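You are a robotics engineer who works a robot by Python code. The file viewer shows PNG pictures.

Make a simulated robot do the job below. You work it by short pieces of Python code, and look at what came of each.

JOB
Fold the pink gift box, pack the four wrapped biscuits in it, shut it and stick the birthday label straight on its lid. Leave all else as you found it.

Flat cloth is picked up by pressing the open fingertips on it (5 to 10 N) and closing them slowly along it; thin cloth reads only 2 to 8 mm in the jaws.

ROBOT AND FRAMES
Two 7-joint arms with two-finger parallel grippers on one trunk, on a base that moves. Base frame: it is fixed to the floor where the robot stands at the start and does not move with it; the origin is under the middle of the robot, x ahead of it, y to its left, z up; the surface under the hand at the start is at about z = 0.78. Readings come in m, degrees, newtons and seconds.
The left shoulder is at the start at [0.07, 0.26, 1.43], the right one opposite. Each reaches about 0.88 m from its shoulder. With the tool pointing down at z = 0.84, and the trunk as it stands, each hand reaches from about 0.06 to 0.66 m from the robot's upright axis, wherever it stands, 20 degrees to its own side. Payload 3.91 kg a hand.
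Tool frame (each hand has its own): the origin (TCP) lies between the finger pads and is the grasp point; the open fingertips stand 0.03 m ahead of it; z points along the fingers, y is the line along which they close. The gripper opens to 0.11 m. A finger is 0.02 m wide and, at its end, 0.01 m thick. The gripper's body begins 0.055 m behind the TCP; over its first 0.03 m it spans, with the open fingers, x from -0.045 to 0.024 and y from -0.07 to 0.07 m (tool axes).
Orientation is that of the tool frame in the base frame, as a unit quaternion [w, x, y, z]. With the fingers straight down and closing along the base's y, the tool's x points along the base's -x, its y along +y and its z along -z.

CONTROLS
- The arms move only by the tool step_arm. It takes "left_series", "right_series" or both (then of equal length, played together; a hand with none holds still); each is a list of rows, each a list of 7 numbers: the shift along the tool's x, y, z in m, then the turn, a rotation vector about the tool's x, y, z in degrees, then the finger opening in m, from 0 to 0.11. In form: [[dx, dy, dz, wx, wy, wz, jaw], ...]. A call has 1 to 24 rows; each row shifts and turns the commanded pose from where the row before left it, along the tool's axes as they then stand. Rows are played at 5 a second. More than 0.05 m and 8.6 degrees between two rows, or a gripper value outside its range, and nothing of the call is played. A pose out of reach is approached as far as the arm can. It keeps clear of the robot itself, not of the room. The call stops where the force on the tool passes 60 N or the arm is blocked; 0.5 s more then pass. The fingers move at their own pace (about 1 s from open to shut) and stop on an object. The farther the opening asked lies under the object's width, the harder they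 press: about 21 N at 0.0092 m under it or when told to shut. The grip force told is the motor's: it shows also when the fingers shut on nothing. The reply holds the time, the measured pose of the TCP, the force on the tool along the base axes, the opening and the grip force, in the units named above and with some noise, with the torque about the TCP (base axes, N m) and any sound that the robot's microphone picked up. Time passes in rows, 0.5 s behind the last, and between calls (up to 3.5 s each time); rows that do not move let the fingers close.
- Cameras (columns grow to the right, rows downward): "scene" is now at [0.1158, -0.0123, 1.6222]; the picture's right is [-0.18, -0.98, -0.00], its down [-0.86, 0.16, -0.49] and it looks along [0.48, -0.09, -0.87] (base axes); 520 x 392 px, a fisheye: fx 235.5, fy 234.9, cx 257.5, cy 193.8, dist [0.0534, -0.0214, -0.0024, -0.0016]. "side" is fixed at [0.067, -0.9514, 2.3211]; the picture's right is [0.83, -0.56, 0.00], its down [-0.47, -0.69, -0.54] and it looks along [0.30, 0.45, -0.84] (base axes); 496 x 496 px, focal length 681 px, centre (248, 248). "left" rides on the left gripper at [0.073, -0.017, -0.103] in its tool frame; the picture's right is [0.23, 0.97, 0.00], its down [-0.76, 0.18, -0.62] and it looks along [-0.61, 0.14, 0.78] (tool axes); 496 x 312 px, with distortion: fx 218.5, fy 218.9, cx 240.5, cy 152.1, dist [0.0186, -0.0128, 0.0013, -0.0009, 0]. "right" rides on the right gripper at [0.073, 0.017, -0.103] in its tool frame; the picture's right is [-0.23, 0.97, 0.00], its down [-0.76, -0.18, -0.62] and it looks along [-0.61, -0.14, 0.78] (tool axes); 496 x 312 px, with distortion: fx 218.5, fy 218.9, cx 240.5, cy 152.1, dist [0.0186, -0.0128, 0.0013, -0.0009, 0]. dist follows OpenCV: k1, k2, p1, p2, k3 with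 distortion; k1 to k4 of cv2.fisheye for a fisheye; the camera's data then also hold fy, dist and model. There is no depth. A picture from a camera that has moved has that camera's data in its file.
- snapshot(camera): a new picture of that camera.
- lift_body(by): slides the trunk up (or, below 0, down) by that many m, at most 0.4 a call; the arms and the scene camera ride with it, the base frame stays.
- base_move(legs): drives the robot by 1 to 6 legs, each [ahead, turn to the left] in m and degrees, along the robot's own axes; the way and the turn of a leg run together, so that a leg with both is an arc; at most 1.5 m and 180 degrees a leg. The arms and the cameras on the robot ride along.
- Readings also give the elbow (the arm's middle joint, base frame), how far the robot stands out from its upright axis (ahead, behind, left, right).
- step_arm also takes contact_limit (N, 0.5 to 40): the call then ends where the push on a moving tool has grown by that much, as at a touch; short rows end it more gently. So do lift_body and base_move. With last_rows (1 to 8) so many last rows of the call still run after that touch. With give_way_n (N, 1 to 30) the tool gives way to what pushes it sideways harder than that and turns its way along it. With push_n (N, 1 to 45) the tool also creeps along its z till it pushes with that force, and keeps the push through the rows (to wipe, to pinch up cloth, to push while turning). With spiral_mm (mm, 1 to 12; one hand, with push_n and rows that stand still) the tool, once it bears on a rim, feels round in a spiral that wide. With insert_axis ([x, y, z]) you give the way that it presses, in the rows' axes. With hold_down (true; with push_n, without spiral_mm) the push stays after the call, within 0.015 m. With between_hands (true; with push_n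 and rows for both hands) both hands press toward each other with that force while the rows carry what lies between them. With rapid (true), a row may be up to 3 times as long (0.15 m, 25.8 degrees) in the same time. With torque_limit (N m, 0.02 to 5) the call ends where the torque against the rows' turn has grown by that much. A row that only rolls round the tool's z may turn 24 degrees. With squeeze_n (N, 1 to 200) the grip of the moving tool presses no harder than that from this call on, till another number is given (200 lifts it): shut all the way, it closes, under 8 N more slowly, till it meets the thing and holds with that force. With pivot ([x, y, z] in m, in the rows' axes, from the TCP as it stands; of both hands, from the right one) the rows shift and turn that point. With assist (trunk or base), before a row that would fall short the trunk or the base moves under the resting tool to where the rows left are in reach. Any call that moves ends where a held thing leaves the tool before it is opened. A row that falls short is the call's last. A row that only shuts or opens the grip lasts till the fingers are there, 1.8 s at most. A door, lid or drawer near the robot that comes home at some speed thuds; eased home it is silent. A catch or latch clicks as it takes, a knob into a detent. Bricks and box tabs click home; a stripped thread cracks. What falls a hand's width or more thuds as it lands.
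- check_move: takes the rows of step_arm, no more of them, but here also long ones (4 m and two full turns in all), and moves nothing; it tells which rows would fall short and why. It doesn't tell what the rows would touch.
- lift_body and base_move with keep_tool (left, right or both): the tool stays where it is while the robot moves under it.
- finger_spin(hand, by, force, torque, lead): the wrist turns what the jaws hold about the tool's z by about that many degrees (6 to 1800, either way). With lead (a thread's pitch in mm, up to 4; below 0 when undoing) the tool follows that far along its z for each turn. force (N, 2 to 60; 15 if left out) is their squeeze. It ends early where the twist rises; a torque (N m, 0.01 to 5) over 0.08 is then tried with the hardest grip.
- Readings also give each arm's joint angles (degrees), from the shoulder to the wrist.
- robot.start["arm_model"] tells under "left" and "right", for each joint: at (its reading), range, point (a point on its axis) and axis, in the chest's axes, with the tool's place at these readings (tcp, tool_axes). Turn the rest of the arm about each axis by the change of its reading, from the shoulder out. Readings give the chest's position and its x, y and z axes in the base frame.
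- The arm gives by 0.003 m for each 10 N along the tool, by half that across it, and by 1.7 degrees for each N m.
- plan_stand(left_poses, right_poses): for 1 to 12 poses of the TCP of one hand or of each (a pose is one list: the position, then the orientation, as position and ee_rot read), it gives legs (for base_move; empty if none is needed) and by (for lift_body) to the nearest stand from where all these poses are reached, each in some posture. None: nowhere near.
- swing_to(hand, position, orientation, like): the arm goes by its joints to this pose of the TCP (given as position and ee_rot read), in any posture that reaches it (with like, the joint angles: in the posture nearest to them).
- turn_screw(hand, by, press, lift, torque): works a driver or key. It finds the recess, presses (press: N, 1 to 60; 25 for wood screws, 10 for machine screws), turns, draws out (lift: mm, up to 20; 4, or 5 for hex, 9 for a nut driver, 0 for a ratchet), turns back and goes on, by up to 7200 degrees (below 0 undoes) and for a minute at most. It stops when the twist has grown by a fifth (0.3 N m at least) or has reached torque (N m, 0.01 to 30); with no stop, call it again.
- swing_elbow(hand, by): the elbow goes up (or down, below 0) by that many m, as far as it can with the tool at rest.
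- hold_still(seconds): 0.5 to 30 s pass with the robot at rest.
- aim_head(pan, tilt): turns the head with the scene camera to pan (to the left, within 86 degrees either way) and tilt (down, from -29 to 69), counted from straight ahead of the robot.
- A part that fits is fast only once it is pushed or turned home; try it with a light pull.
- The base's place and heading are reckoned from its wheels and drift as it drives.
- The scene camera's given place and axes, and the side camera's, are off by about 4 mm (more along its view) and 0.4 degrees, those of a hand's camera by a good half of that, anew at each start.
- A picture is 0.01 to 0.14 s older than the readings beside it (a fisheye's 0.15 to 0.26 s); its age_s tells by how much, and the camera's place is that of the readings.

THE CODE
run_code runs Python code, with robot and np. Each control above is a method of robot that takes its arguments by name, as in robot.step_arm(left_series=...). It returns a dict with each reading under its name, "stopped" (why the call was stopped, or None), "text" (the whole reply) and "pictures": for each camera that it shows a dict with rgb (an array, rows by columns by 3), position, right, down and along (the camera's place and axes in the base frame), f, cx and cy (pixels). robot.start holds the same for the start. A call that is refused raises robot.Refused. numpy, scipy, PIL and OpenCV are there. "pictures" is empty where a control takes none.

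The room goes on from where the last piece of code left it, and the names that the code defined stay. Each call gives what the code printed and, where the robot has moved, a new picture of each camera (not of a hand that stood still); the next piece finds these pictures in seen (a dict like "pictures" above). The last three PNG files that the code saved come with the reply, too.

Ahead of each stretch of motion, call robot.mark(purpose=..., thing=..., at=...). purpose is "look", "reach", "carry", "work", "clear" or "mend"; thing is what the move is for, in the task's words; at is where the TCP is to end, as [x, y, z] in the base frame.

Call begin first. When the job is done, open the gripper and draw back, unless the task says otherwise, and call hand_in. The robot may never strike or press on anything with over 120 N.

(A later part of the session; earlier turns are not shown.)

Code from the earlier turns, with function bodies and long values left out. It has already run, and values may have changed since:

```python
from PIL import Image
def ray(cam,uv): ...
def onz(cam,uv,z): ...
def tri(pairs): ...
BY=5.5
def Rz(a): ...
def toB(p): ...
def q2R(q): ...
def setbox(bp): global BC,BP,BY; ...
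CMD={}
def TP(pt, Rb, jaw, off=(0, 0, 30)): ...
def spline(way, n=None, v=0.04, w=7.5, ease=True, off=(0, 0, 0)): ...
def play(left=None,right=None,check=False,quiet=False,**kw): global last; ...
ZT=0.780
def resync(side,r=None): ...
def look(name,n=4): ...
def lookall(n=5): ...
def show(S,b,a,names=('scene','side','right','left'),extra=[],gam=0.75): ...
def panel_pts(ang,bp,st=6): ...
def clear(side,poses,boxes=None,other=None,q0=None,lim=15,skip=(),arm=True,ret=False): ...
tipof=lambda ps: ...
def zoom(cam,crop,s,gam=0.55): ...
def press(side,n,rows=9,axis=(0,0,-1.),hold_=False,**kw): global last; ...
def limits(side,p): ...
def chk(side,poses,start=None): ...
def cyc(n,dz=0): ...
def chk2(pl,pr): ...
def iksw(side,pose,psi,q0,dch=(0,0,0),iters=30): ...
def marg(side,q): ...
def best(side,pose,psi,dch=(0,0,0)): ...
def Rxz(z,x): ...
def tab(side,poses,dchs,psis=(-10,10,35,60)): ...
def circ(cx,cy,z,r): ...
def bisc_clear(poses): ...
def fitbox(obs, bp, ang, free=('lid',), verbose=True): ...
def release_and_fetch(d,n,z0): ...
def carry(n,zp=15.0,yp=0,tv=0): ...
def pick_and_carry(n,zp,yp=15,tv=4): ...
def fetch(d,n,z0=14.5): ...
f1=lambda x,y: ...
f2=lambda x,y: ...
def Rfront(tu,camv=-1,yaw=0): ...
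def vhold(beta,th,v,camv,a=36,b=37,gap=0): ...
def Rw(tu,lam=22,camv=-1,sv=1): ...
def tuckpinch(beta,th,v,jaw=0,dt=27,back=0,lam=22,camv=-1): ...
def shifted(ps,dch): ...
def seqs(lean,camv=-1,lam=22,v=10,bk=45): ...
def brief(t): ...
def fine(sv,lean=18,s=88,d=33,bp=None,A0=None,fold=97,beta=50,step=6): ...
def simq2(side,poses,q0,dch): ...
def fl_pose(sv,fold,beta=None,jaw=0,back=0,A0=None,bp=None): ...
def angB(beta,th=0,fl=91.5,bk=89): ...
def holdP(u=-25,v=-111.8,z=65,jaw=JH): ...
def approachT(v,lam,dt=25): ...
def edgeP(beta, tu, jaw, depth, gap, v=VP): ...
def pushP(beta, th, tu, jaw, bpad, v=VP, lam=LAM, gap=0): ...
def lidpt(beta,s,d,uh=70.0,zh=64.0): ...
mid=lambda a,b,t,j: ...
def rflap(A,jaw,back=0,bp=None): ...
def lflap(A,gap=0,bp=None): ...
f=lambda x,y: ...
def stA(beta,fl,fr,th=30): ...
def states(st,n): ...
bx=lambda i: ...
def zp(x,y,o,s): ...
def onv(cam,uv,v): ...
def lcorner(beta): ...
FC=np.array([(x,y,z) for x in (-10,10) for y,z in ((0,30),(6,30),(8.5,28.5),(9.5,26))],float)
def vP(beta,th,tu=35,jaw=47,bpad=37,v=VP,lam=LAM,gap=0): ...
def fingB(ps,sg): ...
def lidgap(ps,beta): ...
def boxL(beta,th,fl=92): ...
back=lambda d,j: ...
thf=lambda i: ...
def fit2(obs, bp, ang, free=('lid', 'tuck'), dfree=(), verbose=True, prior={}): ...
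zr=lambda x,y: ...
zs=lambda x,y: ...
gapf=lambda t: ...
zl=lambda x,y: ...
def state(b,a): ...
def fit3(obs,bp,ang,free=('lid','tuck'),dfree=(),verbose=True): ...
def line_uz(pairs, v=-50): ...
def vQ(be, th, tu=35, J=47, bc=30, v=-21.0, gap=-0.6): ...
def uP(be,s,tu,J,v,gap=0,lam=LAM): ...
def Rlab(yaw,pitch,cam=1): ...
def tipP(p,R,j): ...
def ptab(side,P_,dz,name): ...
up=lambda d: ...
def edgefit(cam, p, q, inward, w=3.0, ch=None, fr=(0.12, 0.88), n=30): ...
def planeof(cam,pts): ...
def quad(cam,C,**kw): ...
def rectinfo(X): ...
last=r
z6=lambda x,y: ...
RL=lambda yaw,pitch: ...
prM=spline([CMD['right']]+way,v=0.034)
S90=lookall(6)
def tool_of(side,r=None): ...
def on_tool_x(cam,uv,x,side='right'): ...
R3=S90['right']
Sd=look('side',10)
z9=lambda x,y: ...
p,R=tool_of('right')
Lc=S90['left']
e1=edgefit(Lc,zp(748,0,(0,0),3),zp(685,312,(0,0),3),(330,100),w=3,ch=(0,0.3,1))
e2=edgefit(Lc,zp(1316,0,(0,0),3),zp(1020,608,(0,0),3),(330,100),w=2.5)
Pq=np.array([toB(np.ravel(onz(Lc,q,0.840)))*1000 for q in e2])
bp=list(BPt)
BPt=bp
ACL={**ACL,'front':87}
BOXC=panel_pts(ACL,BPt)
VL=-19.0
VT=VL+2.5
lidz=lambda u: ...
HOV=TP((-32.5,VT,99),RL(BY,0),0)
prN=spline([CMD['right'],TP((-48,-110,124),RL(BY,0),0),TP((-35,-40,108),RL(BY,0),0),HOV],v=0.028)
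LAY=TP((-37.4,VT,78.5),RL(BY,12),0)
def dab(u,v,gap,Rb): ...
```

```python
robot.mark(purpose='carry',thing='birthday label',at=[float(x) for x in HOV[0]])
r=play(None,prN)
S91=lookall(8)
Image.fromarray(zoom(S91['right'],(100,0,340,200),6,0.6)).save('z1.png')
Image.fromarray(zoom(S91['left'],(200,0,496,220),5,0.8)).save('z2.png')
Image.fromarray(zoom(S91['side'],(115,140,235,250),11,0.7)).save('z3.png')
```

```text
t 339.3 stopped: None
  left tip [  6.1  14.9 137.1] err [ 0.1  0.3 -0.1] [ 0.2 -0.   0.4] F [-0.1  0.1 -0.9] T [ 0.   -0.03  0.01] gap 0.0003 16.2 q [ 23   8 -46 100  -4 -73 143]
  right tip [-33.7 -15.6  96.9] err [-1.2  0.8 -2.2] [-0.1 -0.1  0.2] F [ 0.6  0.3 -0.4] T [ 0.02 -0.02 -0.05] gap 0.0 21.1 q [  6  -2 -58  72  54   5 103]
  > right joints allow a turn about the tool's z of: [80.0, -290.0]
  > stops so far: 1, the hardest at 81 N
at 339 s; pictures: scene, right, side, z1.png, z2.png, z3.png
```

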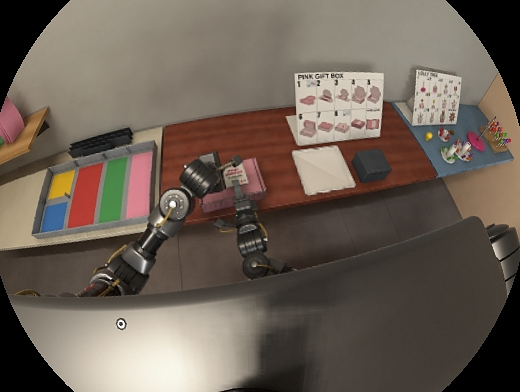

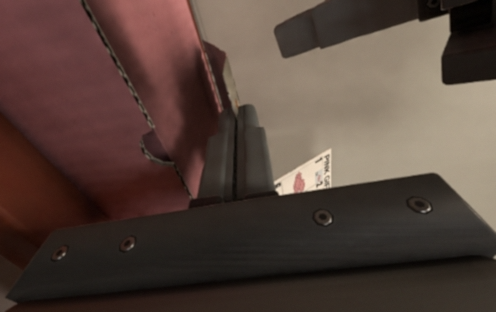

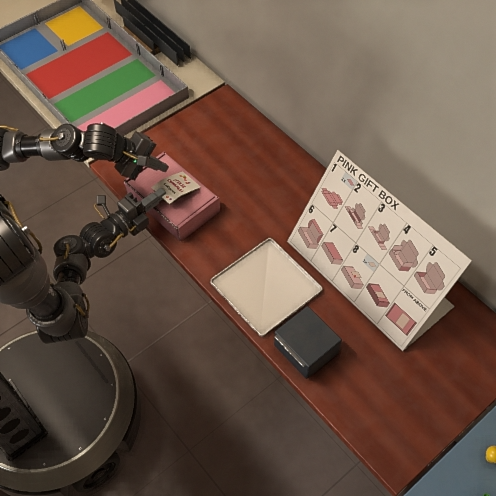

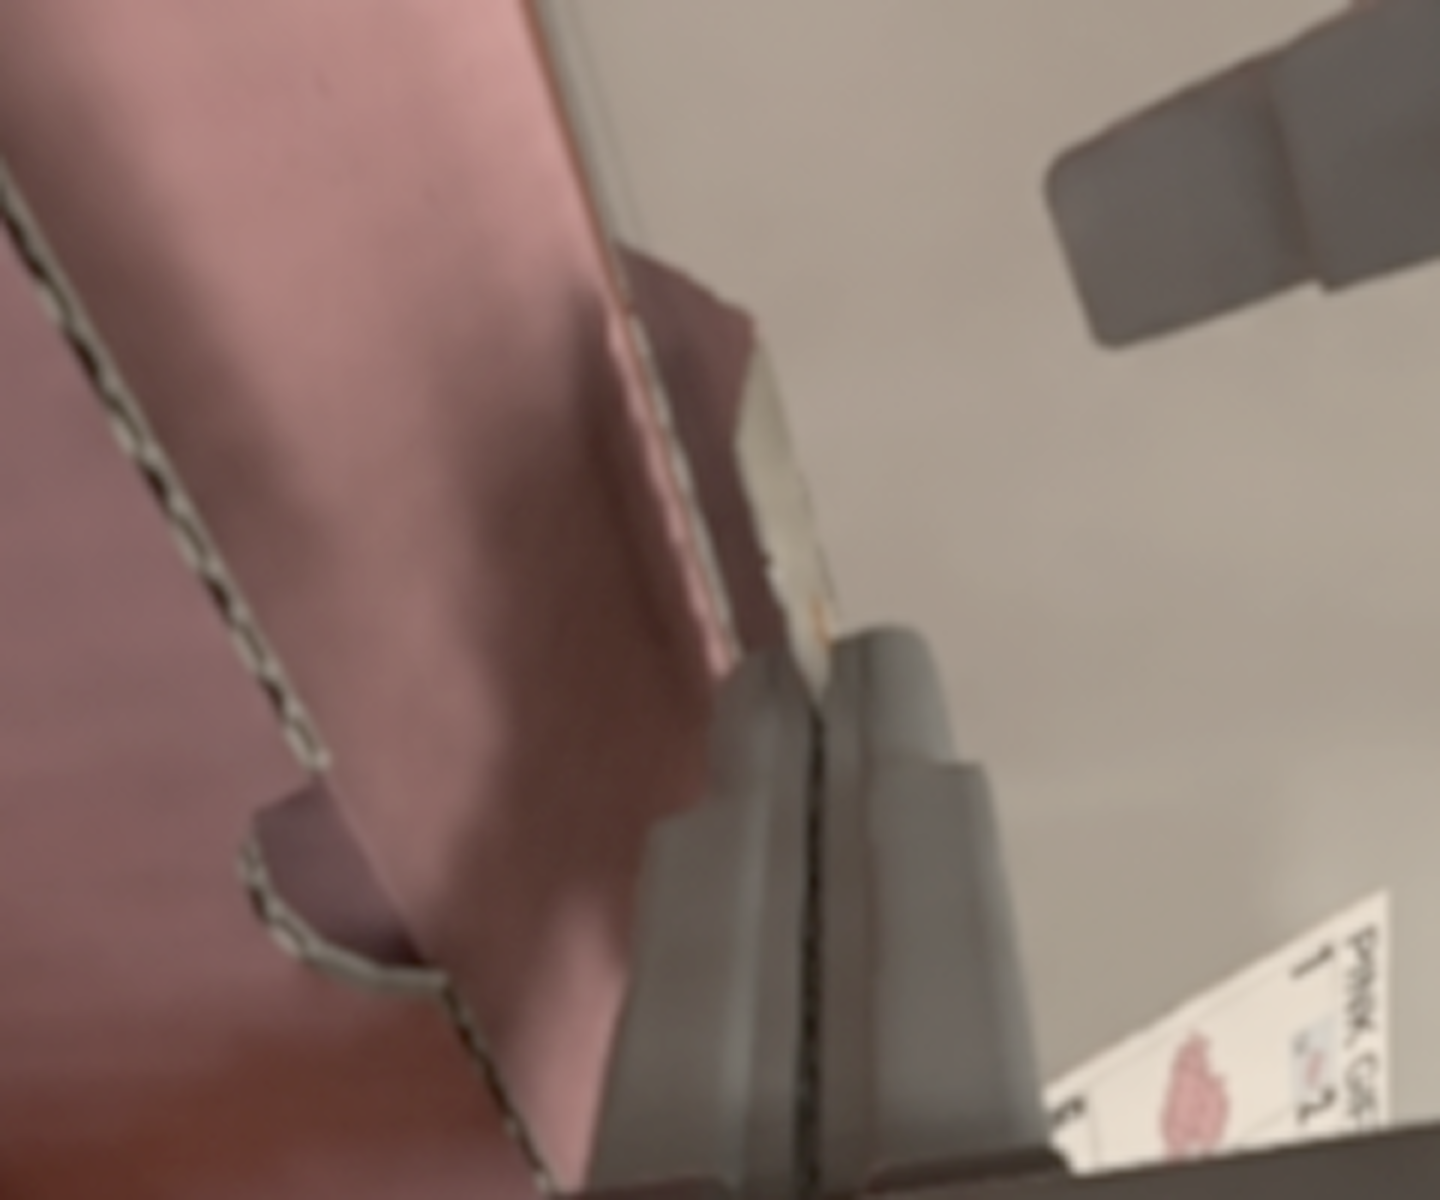

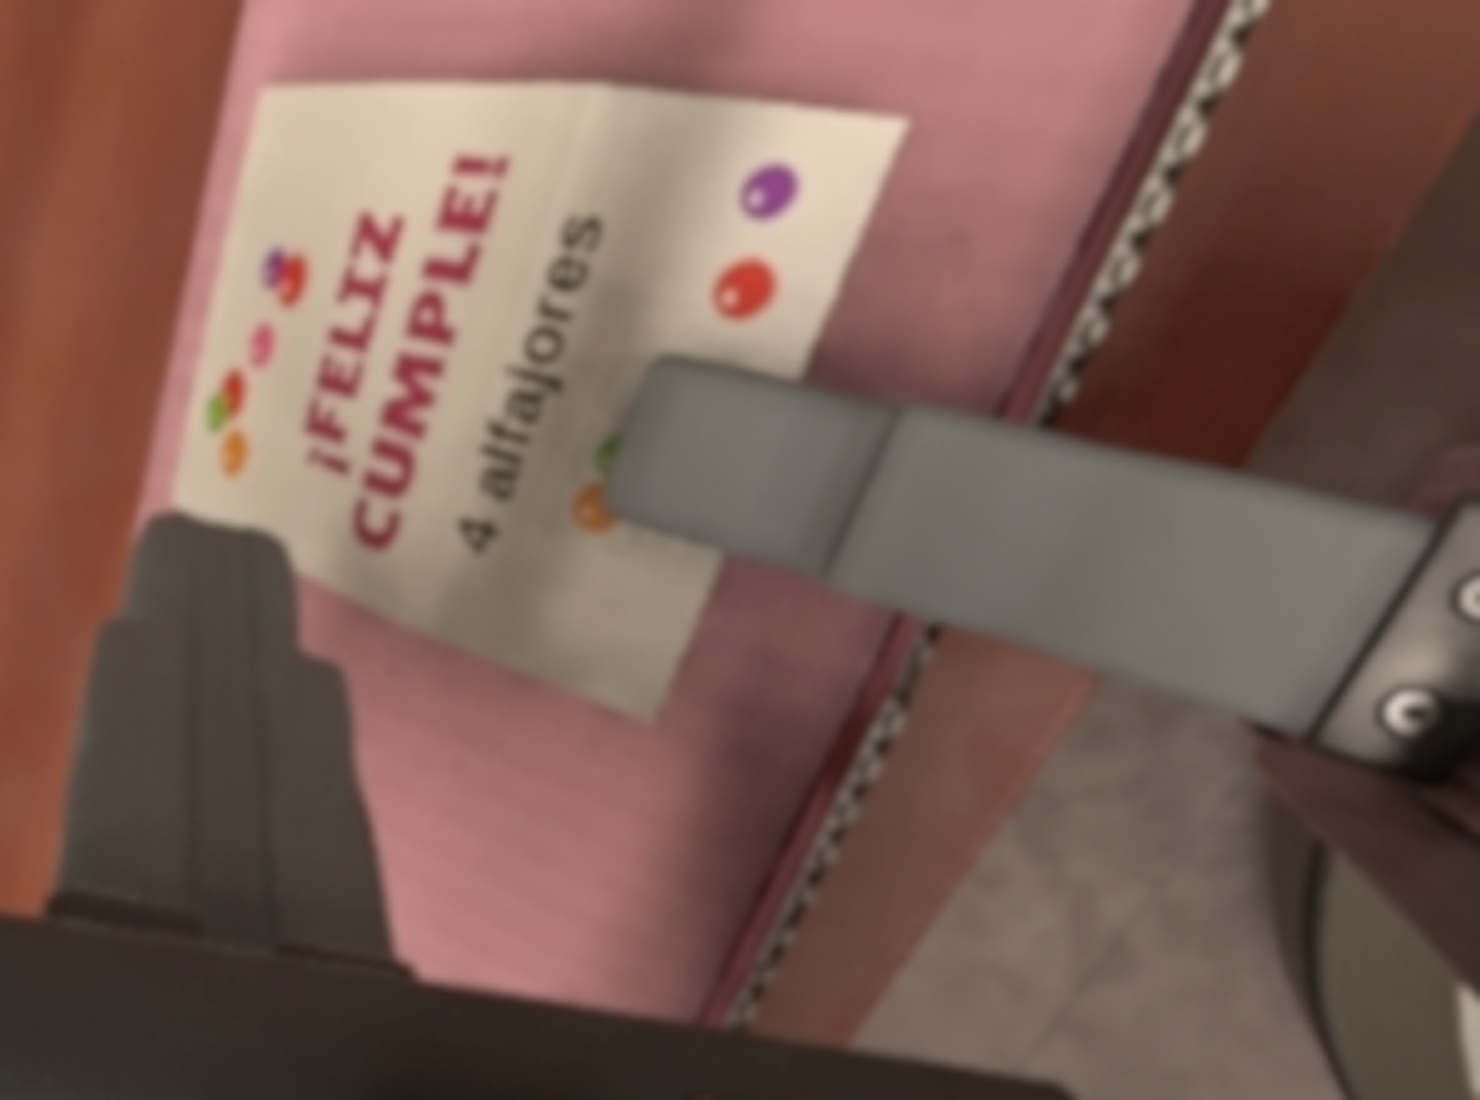

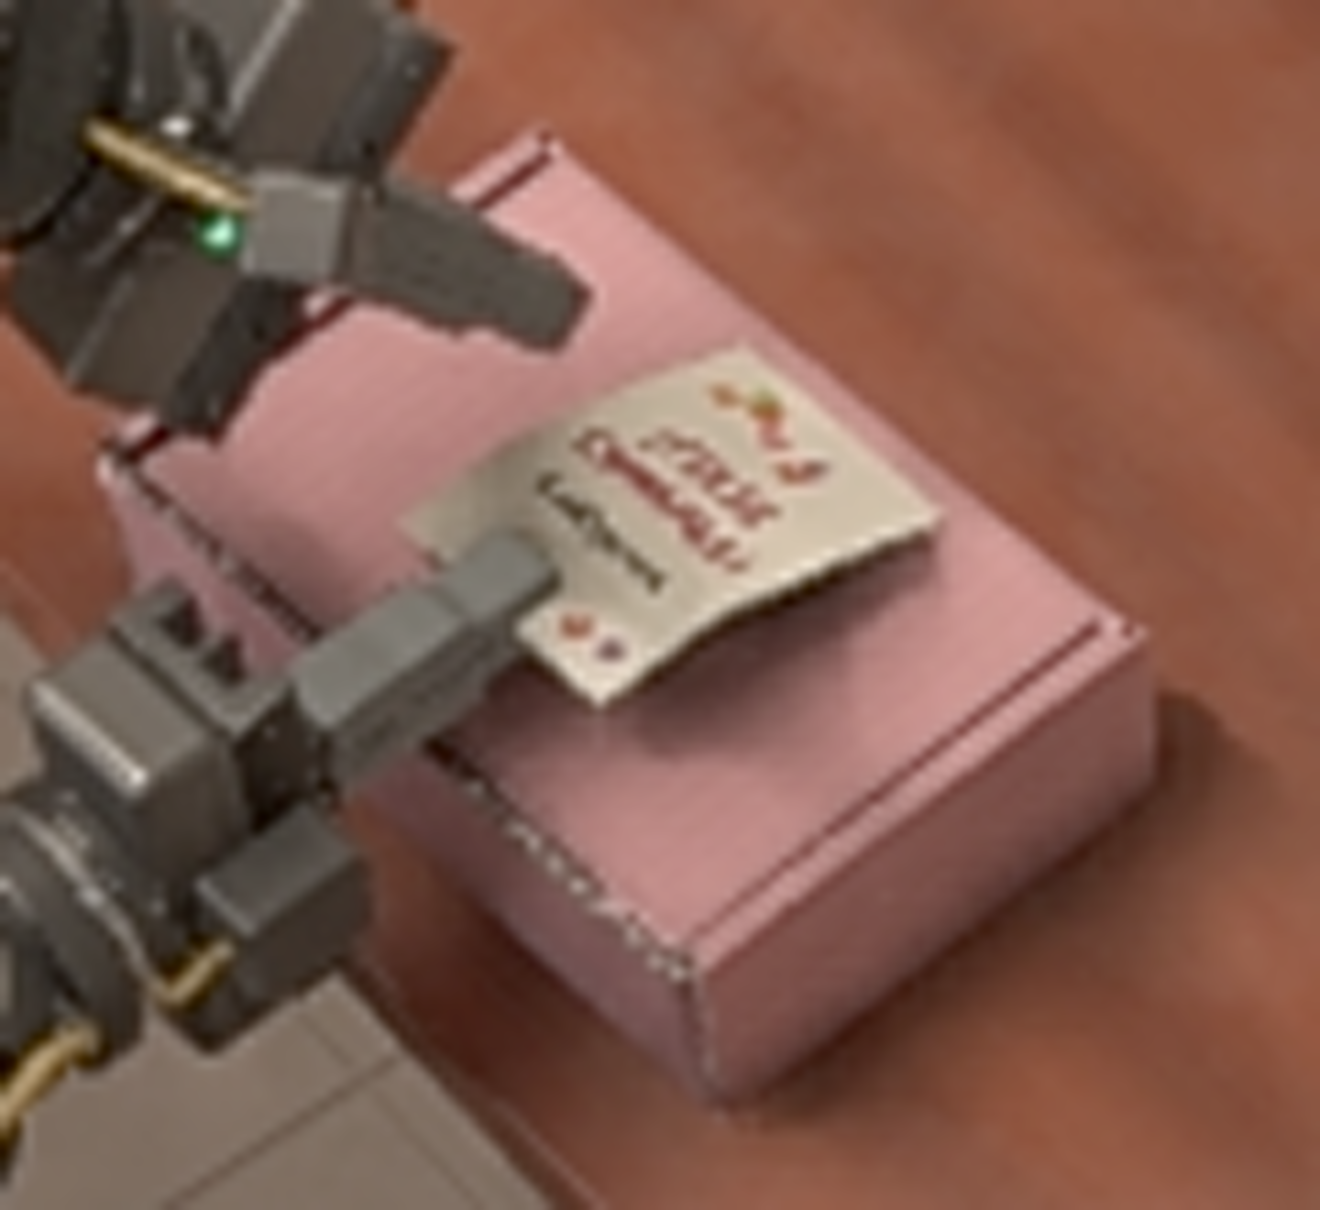

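```python
Lc=S91['left']; z5=lambda x,y:zp(x,y,(200,0),5)
def eB(cam,p,q,inw,z,**kw):
    e=edgefit(cam,p,q,inw,**kw); return np.array([toB(np.ravel(onz(cam,x,ZT+z/1000)))*1000 for x in e])
def rep(nme,P_,along='v'):
    i,j=(1,0) if along=='v' else (0,1); c=np.polyfit(P_[:,i],P_[:,j],1); m=P_[:,i].mean()
    print('%-12s angle %.2f  at %s=%.0f: %.1f  (rms %.2f)'%(nme,np.degrees(np.arctan(c[0]))*(-1 if along=='v' else 1),along,m,np.polyval(c,m),np.std(P_[:,j]-np.polyval(c,P_[:,i]))))
G_=(0,1,0)
rep('lid back',eB(Lc,z5(248,0),z5(135,530),z5(500,300),65.5,w=2,ch=(0,.3,1)))
rep('lid front',eB(Lc,z5(1192,0),z5(1005,395),z5(500,300),59.5,w=2))
rep('lid front2',eB(Lc,z5(890,630),z5(700,1010),z5(500,300),59.5,w=2))
rep('label far',eB(Lc,z5(262,92),z5(170,500),z5(500,300),71.5,w=2,ch=G_))
rep('label near',eB(Lc,z5(910,122),z5(806,372),z5(500,300),97,w=2,ch=G_))
rep('label near2',eB(Lc,z5(720,575),z5(655,718),z5(500,300),97,w=2,ch=G_))
rep('label right',eB(Lc,z5(620,85),z5(908,122),z5(500,300),97,w=2,ch=G_),'u')
rep('label left',eB(Lc,z5(430,640),z5(650,720),z5(500,300),97,w=2,ch=G_),'u')
Sd=S91['side']
for nme,a,b in (('far right',(262,92),(945,517)),('near right',(910,122),(602,708)),('near left',(653,722),(400,522))):
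    x,e=tri([(Lc,z5(*a)),(Sd,zs(*b))]); print(nme,np.round(toB(x)*1000,1),np.round(np.array(e)*1000,1))
x,e=tri([(Lc,z5(168,508)),(S91['right'],z6(616,240))]); print('far left',np.round(toB(x)*1000,1),np.round(np.array(e)*1000,1))
```

```text
lid back     angle 0.09  at v=-24: 71.6  (rms 0.08)
lid front    angle -0.20  at v=-58: -69.1  (rms 0.06)
lid front2   angle -0.74  at v=36: -68.8  (rms 0.14)
label far    angle 0.11  at v=-20: 59.9  (rms 0.16)
label near   angle 0.03  at v=-42: -49.1  (rms 0.05)
label near2  angle -0.02  at v=8: -49.1  (rms 0.08)
label right  angle -0.07  at u=-33: -56.0  (rms 0.04)
label left   angle 0.01  at u=-32: 19.9  (rms 0.10)
far right [ 59.3 -55.8  68.8] [1.2 1.2]
near right [-49.4 -56.6  91.7] [0.9 0.9]
near left [-48.1  21.4  90.3] [0.2 0.2]
far left [57.6 19.9 73.5] [0.7 0.7]
at 339 s; pictures: none, as the robot has not moved
```

```python
resync('right'); resync('left')
VL=-18.0; vt=tipof(CMD['right'])[1]
LAY=TP((-38.3,vt,78.7),RL(BY,10),0)
prO=[TP((-33.9,vt,94.5),RL(BY,0.3),0),TP((-34.3,vt,91),RL(BY,1.5),0),TP((-35.5,vt,87.5),RL(BY,3.8),0),TP((-36.8,vt,84),RL(BY,6.3),0),TP((-37.8,vt,81),RL(BY,8.5),0),TP((-38.2,vt,79.3),RL(BY,9.6),0),LAY]
RD=Rw(30,27)
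plO=spline([CMD['left'],TP((28,0,112),Rw(33,23),0),dab(40,VL,13,RD)],7)
print(limits('left',plO),limits('right',prO),brief(chk2(plO,prO)))
clear('left',plO+[dab(40,VL,0,RD)],BOXC,other=prO,lim=30); clear('right',prO,BOXC,other=plO,lim=12)
robot.mark(purpose='carry',thing='birthday label (lay it on the lid)',at=[float(x) for x in LAY[0]])
r=play(plO,prO)
S92=lookall(8)
Image.fromarray(zoom(S92['right'],(100,0,340,200),6,0.5)).save('z1.png')
Image.fromarray(zoom(S92['left'],(100,0,496,220),3.8,0.8)).save('z2.png')
Image.fromarray(zoom(S92['side'],(115,140,235,250),11,0.7)).save('z3.png')
```

```text
left 7 rows, max step 0.017 m 3.3 deg
right 7 rows, max step 0.003 m 2.5 deg
True True every row is in reach
left 8 rows; near: f+/lid 2@7, f-/lid 5@7, F+/lid 12@7, f-/back 16@7, F-/lid 20@7, body/other 21@7, f+/back 23@7
   q end [ 20 -12 -12  75 -22 -61 122] min margin 10 max err 0.0000
right 7 rows; near: F-/front 4@6, F-/lid 6@6, f-/lid 8@6, F-/tuck 8@6, f-/front 12@6
   q end [  3  -2 -53  79  48  -5  96] min margin 21 max err 0.0000
t 341.2 stopped: None
  left tip [ 44.9 -27.2  82.2] err [-0.9  0.2 -2.5] [0.3 0.1 0.4] F [ 0.7 -0.8 -0.5] T [ 0.03 -0.02  0.02] gap 0.0003 16.3 q [ 23  -7 -19  77 -29 -60 138]
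  right tip [-36.4 -16.   80.3] err [ 1.9 -0.4  1.4] [-0.3 -0.4  0.2] F [ 0.7  0.6 -0.2] T [0. 0. 0.] gap 0.0 20.6 q [  4  -1 -57  79  51  -7  99]
  > left joints allow a turn about the tool's z of: [360.0, -10.0]
  > right joints allow a turn about the tool's z of: [80.0, -290.0]
  > stops so far: 1, the hardest at 81 N
at 341 s; pictures: scene, right, left, side, z1.png, z2.png, z3.png
```

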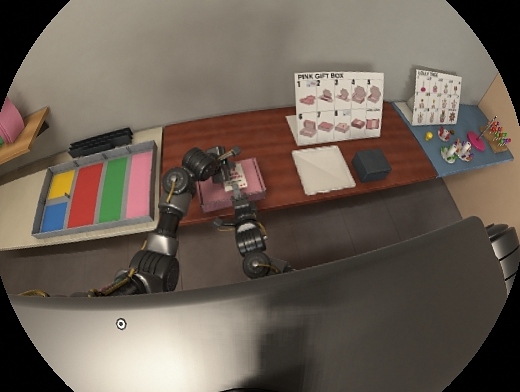

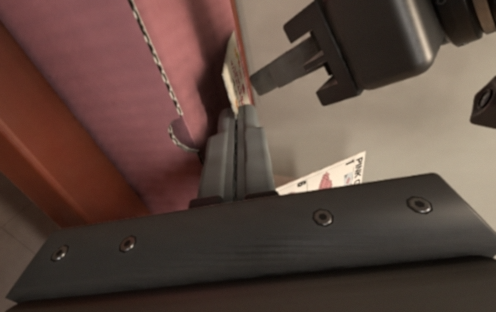

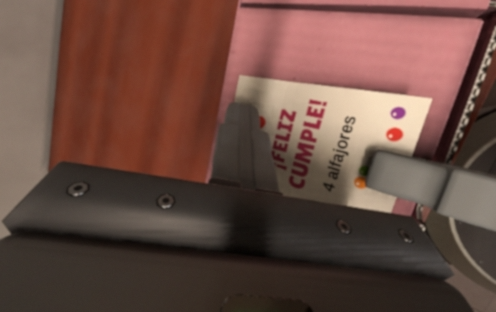

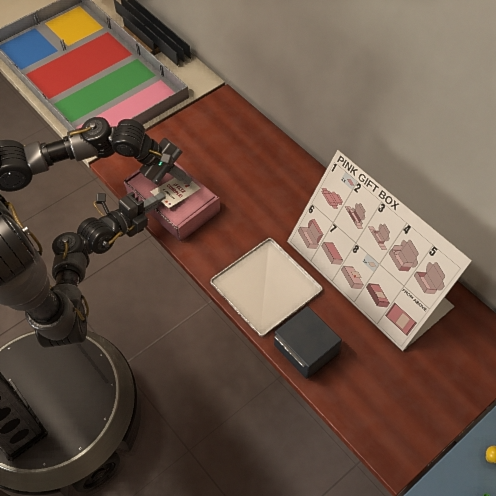

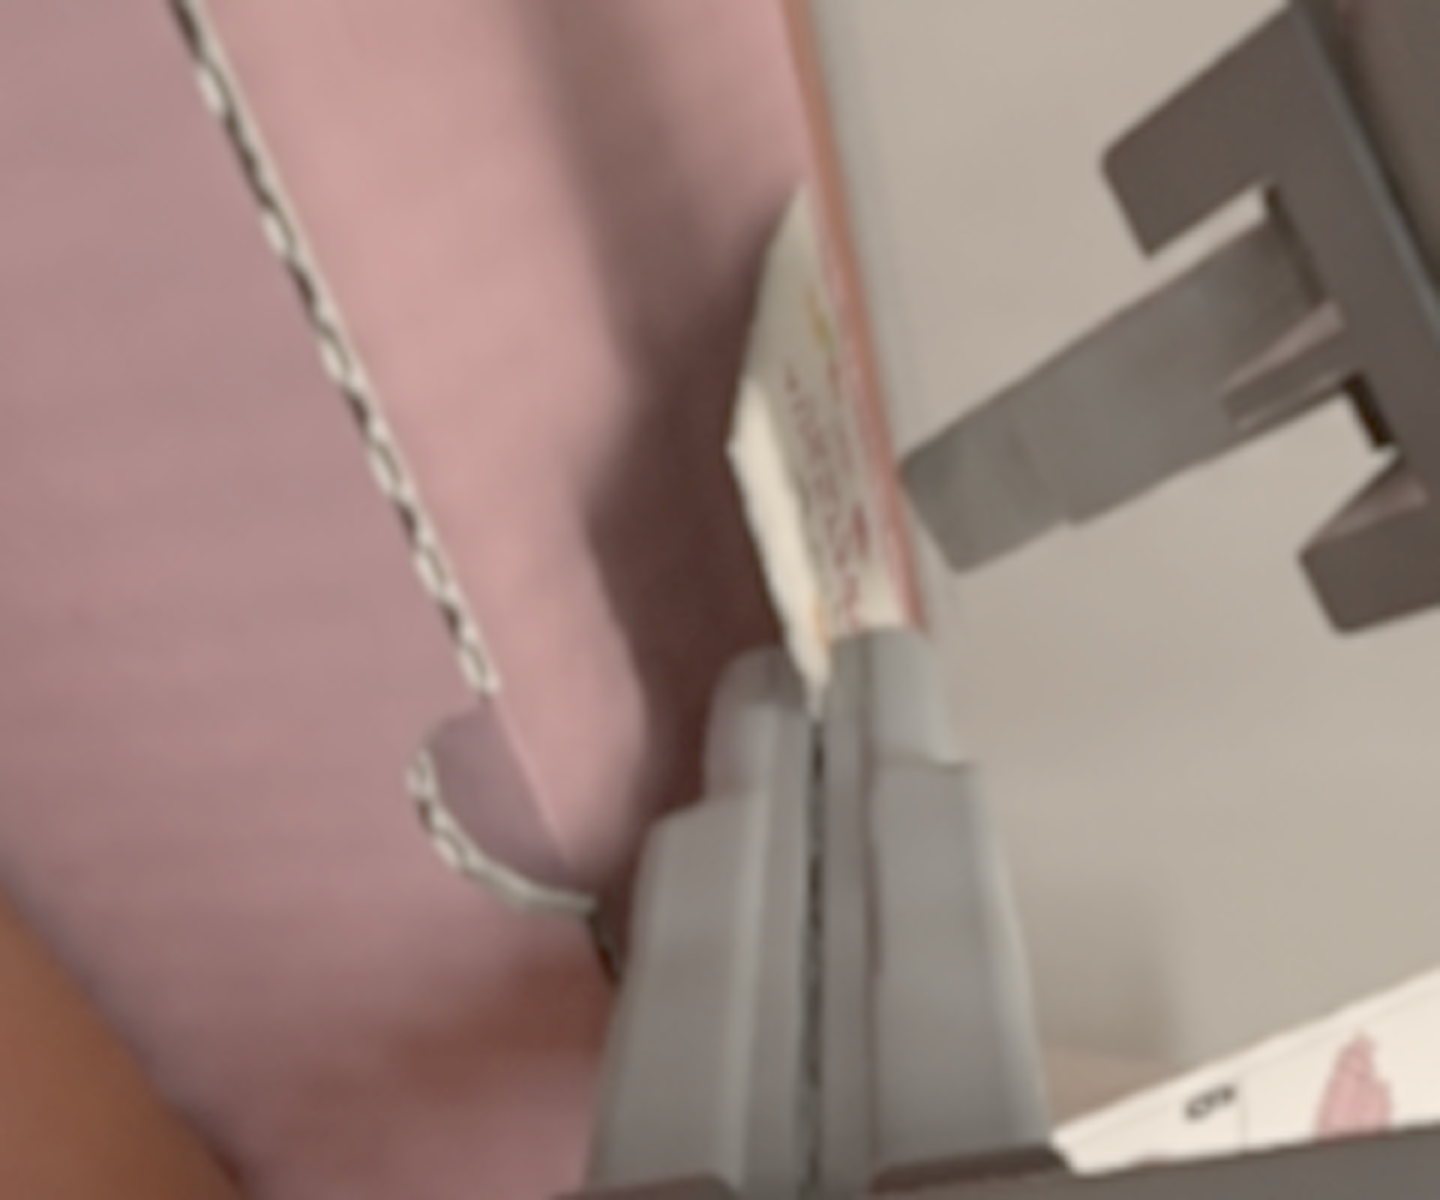

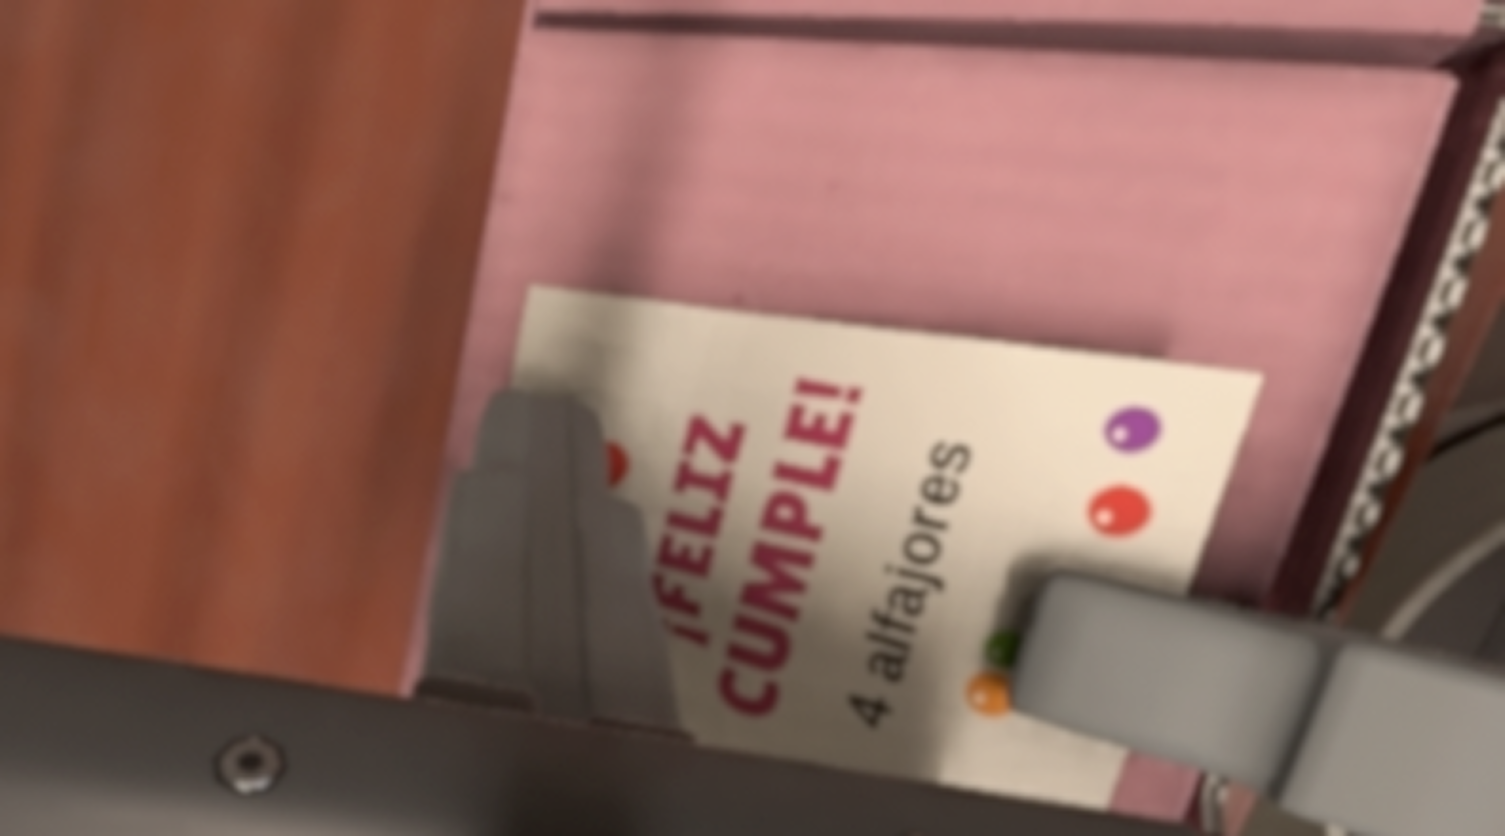

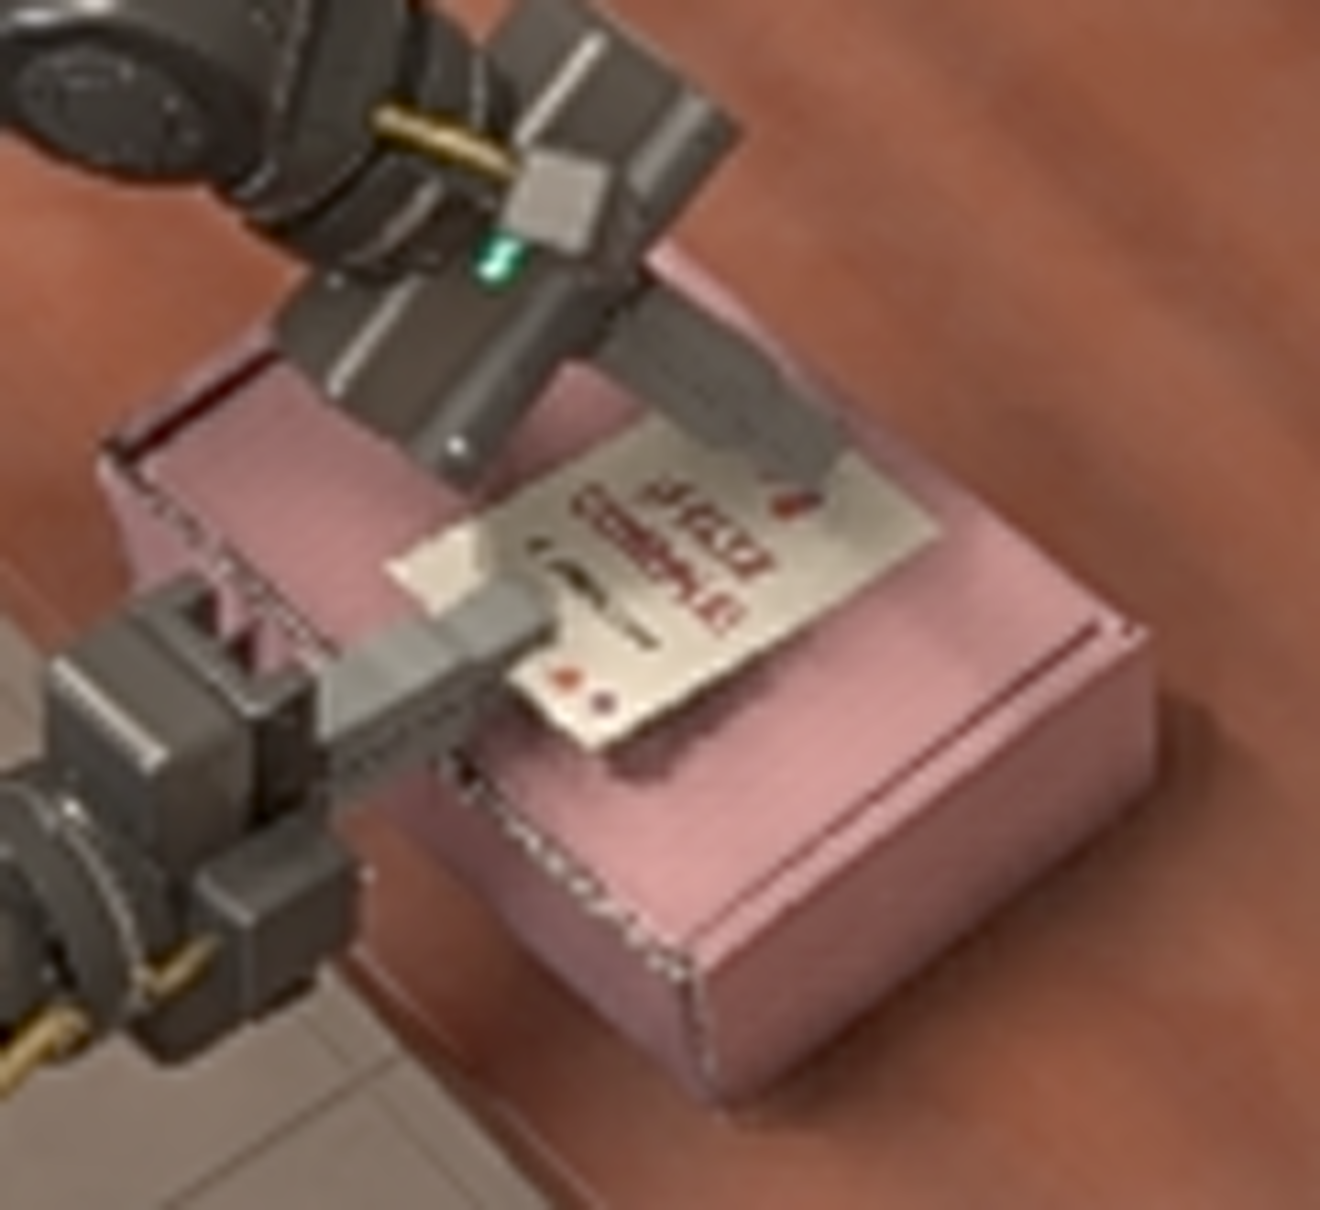

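```python
Lc=S92['left']; z38=lambda x,y:zp(x,y,(100,0),3.8)
rep('lid back',eB(Lc,z38(528,30),z38(455,400),z38(800,300),65.5,w=2,ch=(0,.3,1)))
rep('lid front',eB(Lc,z38(1455,85),z38(1265,590),z38(800,300),59.5,w=2))
rep('lid right',eB(Lc,z38(540,30),z38(1440,68),z38(800,300),62.5,w=1.5),'u')
rep('label far',eB(Lc,z38(531,287),z38(512,380),z38(800,500),65.6,w=2,ch=G_))
rep('label near',eB(Lc,z38(1264,375),z38(1192,585),z38(800,500),83,w=2,ch=G_))
rep('label right',eB(Lc,z38(533,285),z38(700,305),z38(800,500),65,w=2,ch=G_),'u')
```

```text
lid back     angle 0.03  at v=-67: 70.7  (rms 0.05)
lid front    angle -0.11  at v=-66: -69.4  (rms 0.03)
lid right    angle -0.65  at u=-8: -101.8  (rms 0.06)
label far    angle -0.04  at v=-47: 58.8  (rms 0.04)
label near   angle 0.37  at v=-42: -52.9  (rms 0.03)
label right  angle 1.37  at u=41: -56.4  (rms 0.05)
at 341 s; pictures: none, as the robot has not moved
```

```python
resync('left'); resync('right')
plP=[dab(40,VL,g_,RD) for g_ in (7,3.5,1.2,0)]
robot.mark(purpose='work',thing='birthday label (press it onto the lid)',at=[float(x) for x in plP[-1][0]])
r=play(plP,None,contact_limit=8)
r=press('left',9,rows=5,hold_=True)
S93=lookall(5)
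Image.fromarray(zoom(S93['right'],(100,0,340,200),6,0.5)).save('z1.png')
Image.fromarray(zoom(S93['left'],(100,0,496,220),3.8,0.8)).save('z2.png')
```

```text
t 342.3 stopped: None
  left tip [ 46.7 -27.   73.2] err [0.8 0.4 1.5] [ 0.3 -0.1  0.3] F [-0.9 -0.1  2.2] T [0.   0.   0.02] gap 0.0003 16.3 q [ 23  -7 -19  75 -28 -58 137]
  right tip [-36.5 -16.2  80.4] err [-0.1 -0.2  0.1] [-0.2 -0.4  0.1] F [-0.1 -1.3  0.4] T [0.01 0.02 0.  ] gap 0.0 21.1 q [  4  -1 -57  79  51  -7  99]
  > left joints allow a turn about the tool's z of: [360.0, -10.0]
  > stops so far: 1, the hardest at 81 N
t 343.6 stopped: None
  left tip [ 45.1 -28.8  73.2] err [-0.8 -1.3  1.4] [ 0.1 -0.3  0.2] F [-2.5  1.7  8.7] T [-0.05 -0.   -0.01] gap 0.0003 16.2 q [ 23  -7 -20  75 -27 -58 136]
  right tip [-36.5 -16.1  80.5] err [-0.1 -0.1  0.2] [-0.1 -0.4  0.1] F [ 2.4 -0.4 -1.2] T [ 0.05  0.01 -0.03] gap 0.0 21.3 q [  4  -1 -57  78  51  -7  99]
  > left joints allow a turn about the tool's z of: [360.0, -10.0]
  > stops so far: 1, the hardest at 81 N
at 344 s; pictures: scene, left, side, z1.png, z2.png
```

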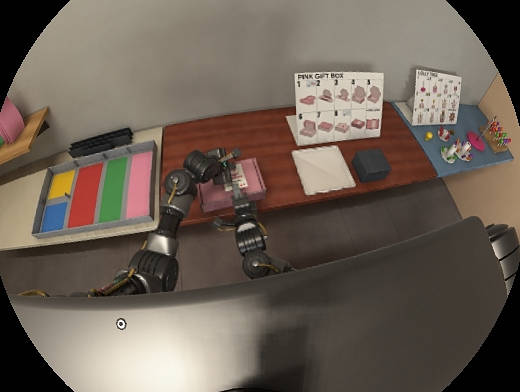

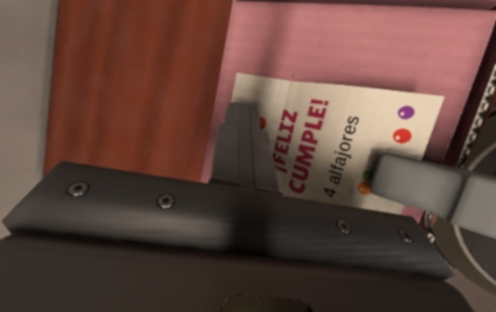

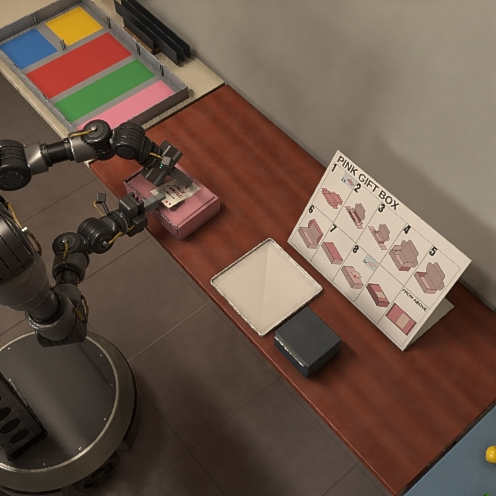

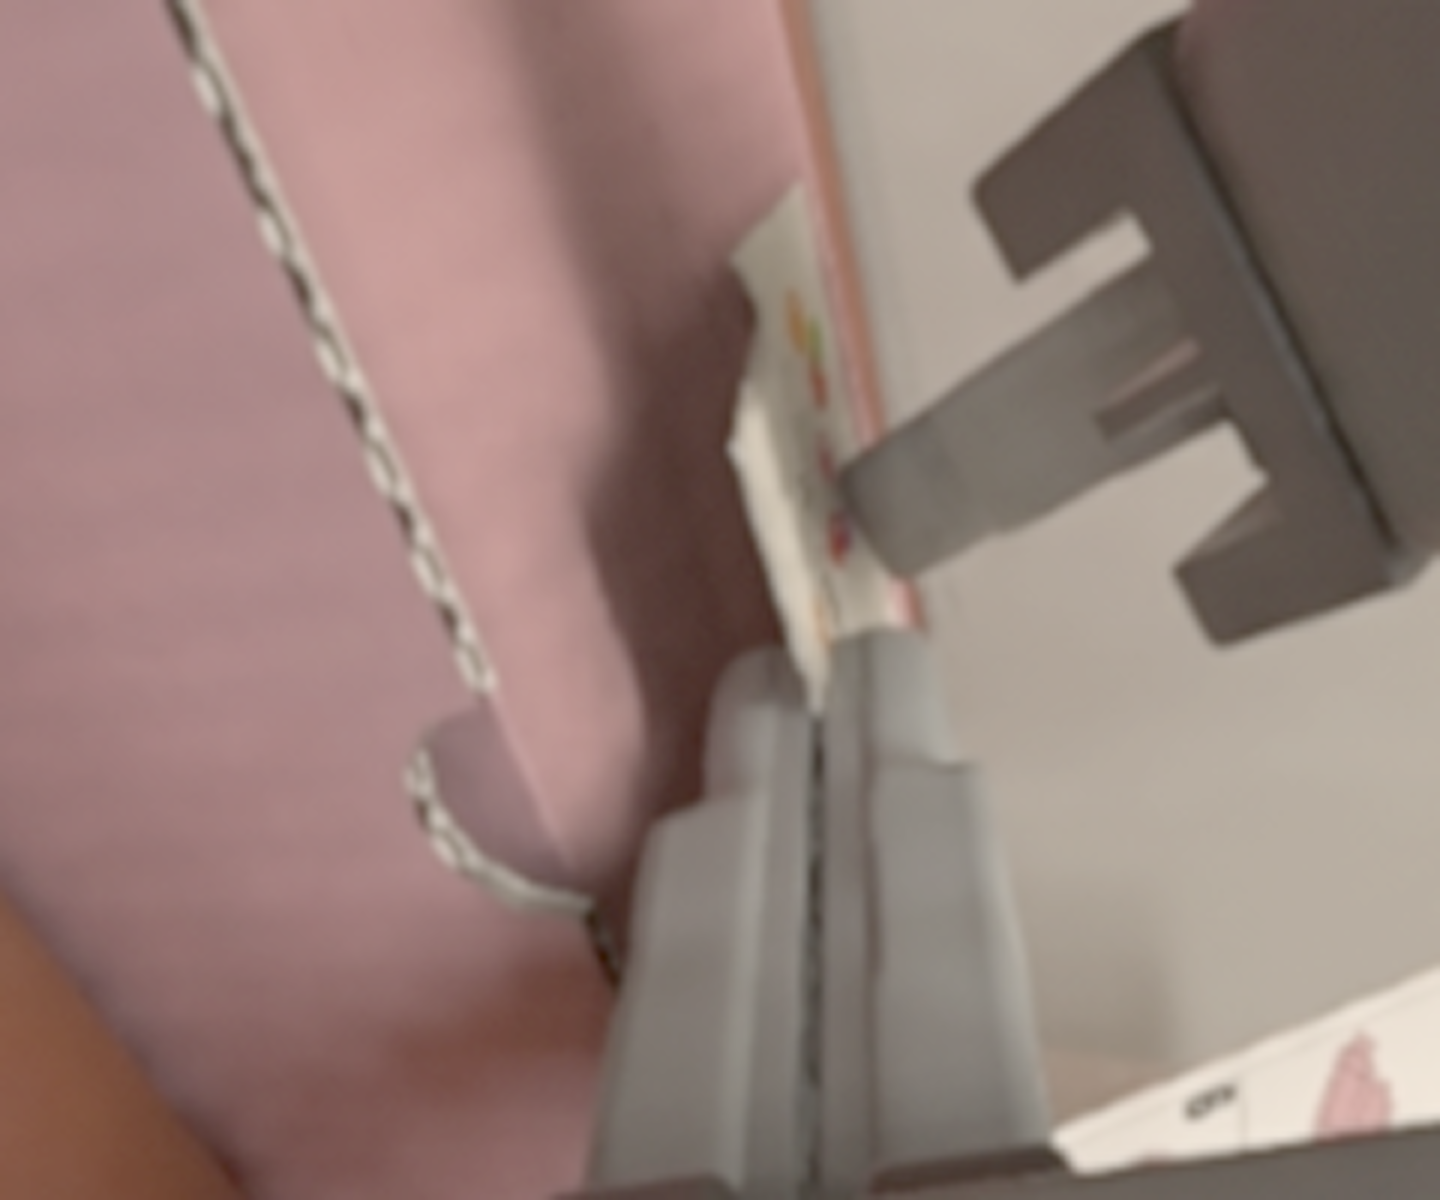

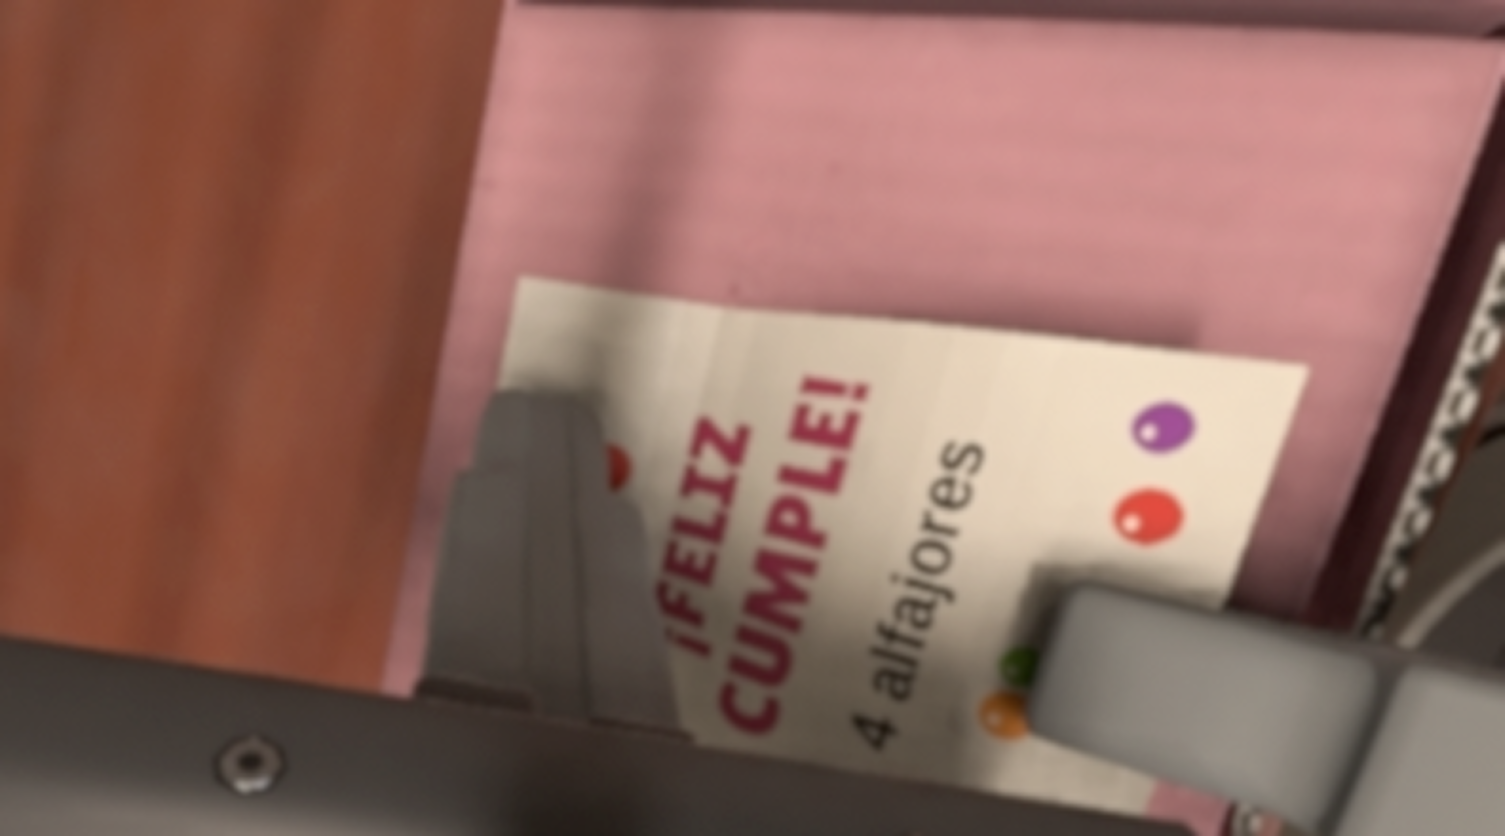

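```python
resync('right'); p,R,j=CMD['right']; t0=tipof(CMD['right']); Rb=Rz(-BY)@R; zb=Rb[:,2]; yb=Rb[:,1]
prQ=[TP(t0+yb*1.5+zb*0.4,Rb,5),TP(t0+yb*3.3,Rb,9),TP(t0+yb*3.5-zb*4,Rb,9),TP(t0+yb*3.5-zb*12,Rb,9),TP(t0+yb*3.5-zb*21,Rb,9),TP(t0+yb*4-zb*30,Rb,9)]
RESTR=TP((-125,-215,135),RL(BY+8,14),70)
prR=spline([prQ[-1],TP(t0+yb*9-zb*50+[0,-14,0],Rb,16),TP((-112,-105,118),RL(BY+3,12),42),RESTR],v=0.04)
print(limits('right',prQ+prR),brief(chk('right',prQ+prR)))
clear('right',prQ+prR,BOXC,lim=25)
robot.mark(purpose='clear',thing='birthday label (let go of its near end)',at=[float(x) for x in prQ[-1][0]])
r=play(None,prQ,contact_limit=7)
S94=lookall(5)
Image.fromarray(zoom(S94['right'],(100,0,340,200),6,0.5)).save('z1.png')
Image.fromarray(zoom(S94['left'],(100,0,496,220),3.8,0.8)).save('z2.png')
```

```text
right 13 rows, max step 0.044 m 2.3 deg
True every row is in reach
right 13 rows; near: F-/front 4@1, F-/lid 7@1, f-/lid 8@1, F-/tuck 9@1, F+/other 12@1, f-/front 12@4, f+/other 15@2, f-/tuck 16@1, f+/lid 23@0
   q end [-10  36 -46 116  37 -18 108] min margin 22 max err 0.0000
t 346.4 stopped: None
  left tip [ 45.3 -28.8  73.3] err [-0.7 -1.3  3.2] [ 0.1 -0.4  0.3] F [-0.4  0.2  9.3] T [-0.06 -0.03 -0.02] gap 0.0003 16.2 q [ 23  -7 -20  75 -27 -58 136]
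  right tip [-65.7 -16.2  88.6] err [-0.3 -0.2 -1. ] [-0.1 -0.4  0.1] F [-1.  -0.3  0.8] T [-0.03  0.02 -0.01] gap 0.0088 0.1 q [  2   1 -59  84  54  -8  96]
  > right joints allow a turn about the tool's z of: [80.0, -280.0]
  > stops so far: 1, the hardest at 81 N
at 346 s; pictures: scene, right, side, z1.png, z2.png
```

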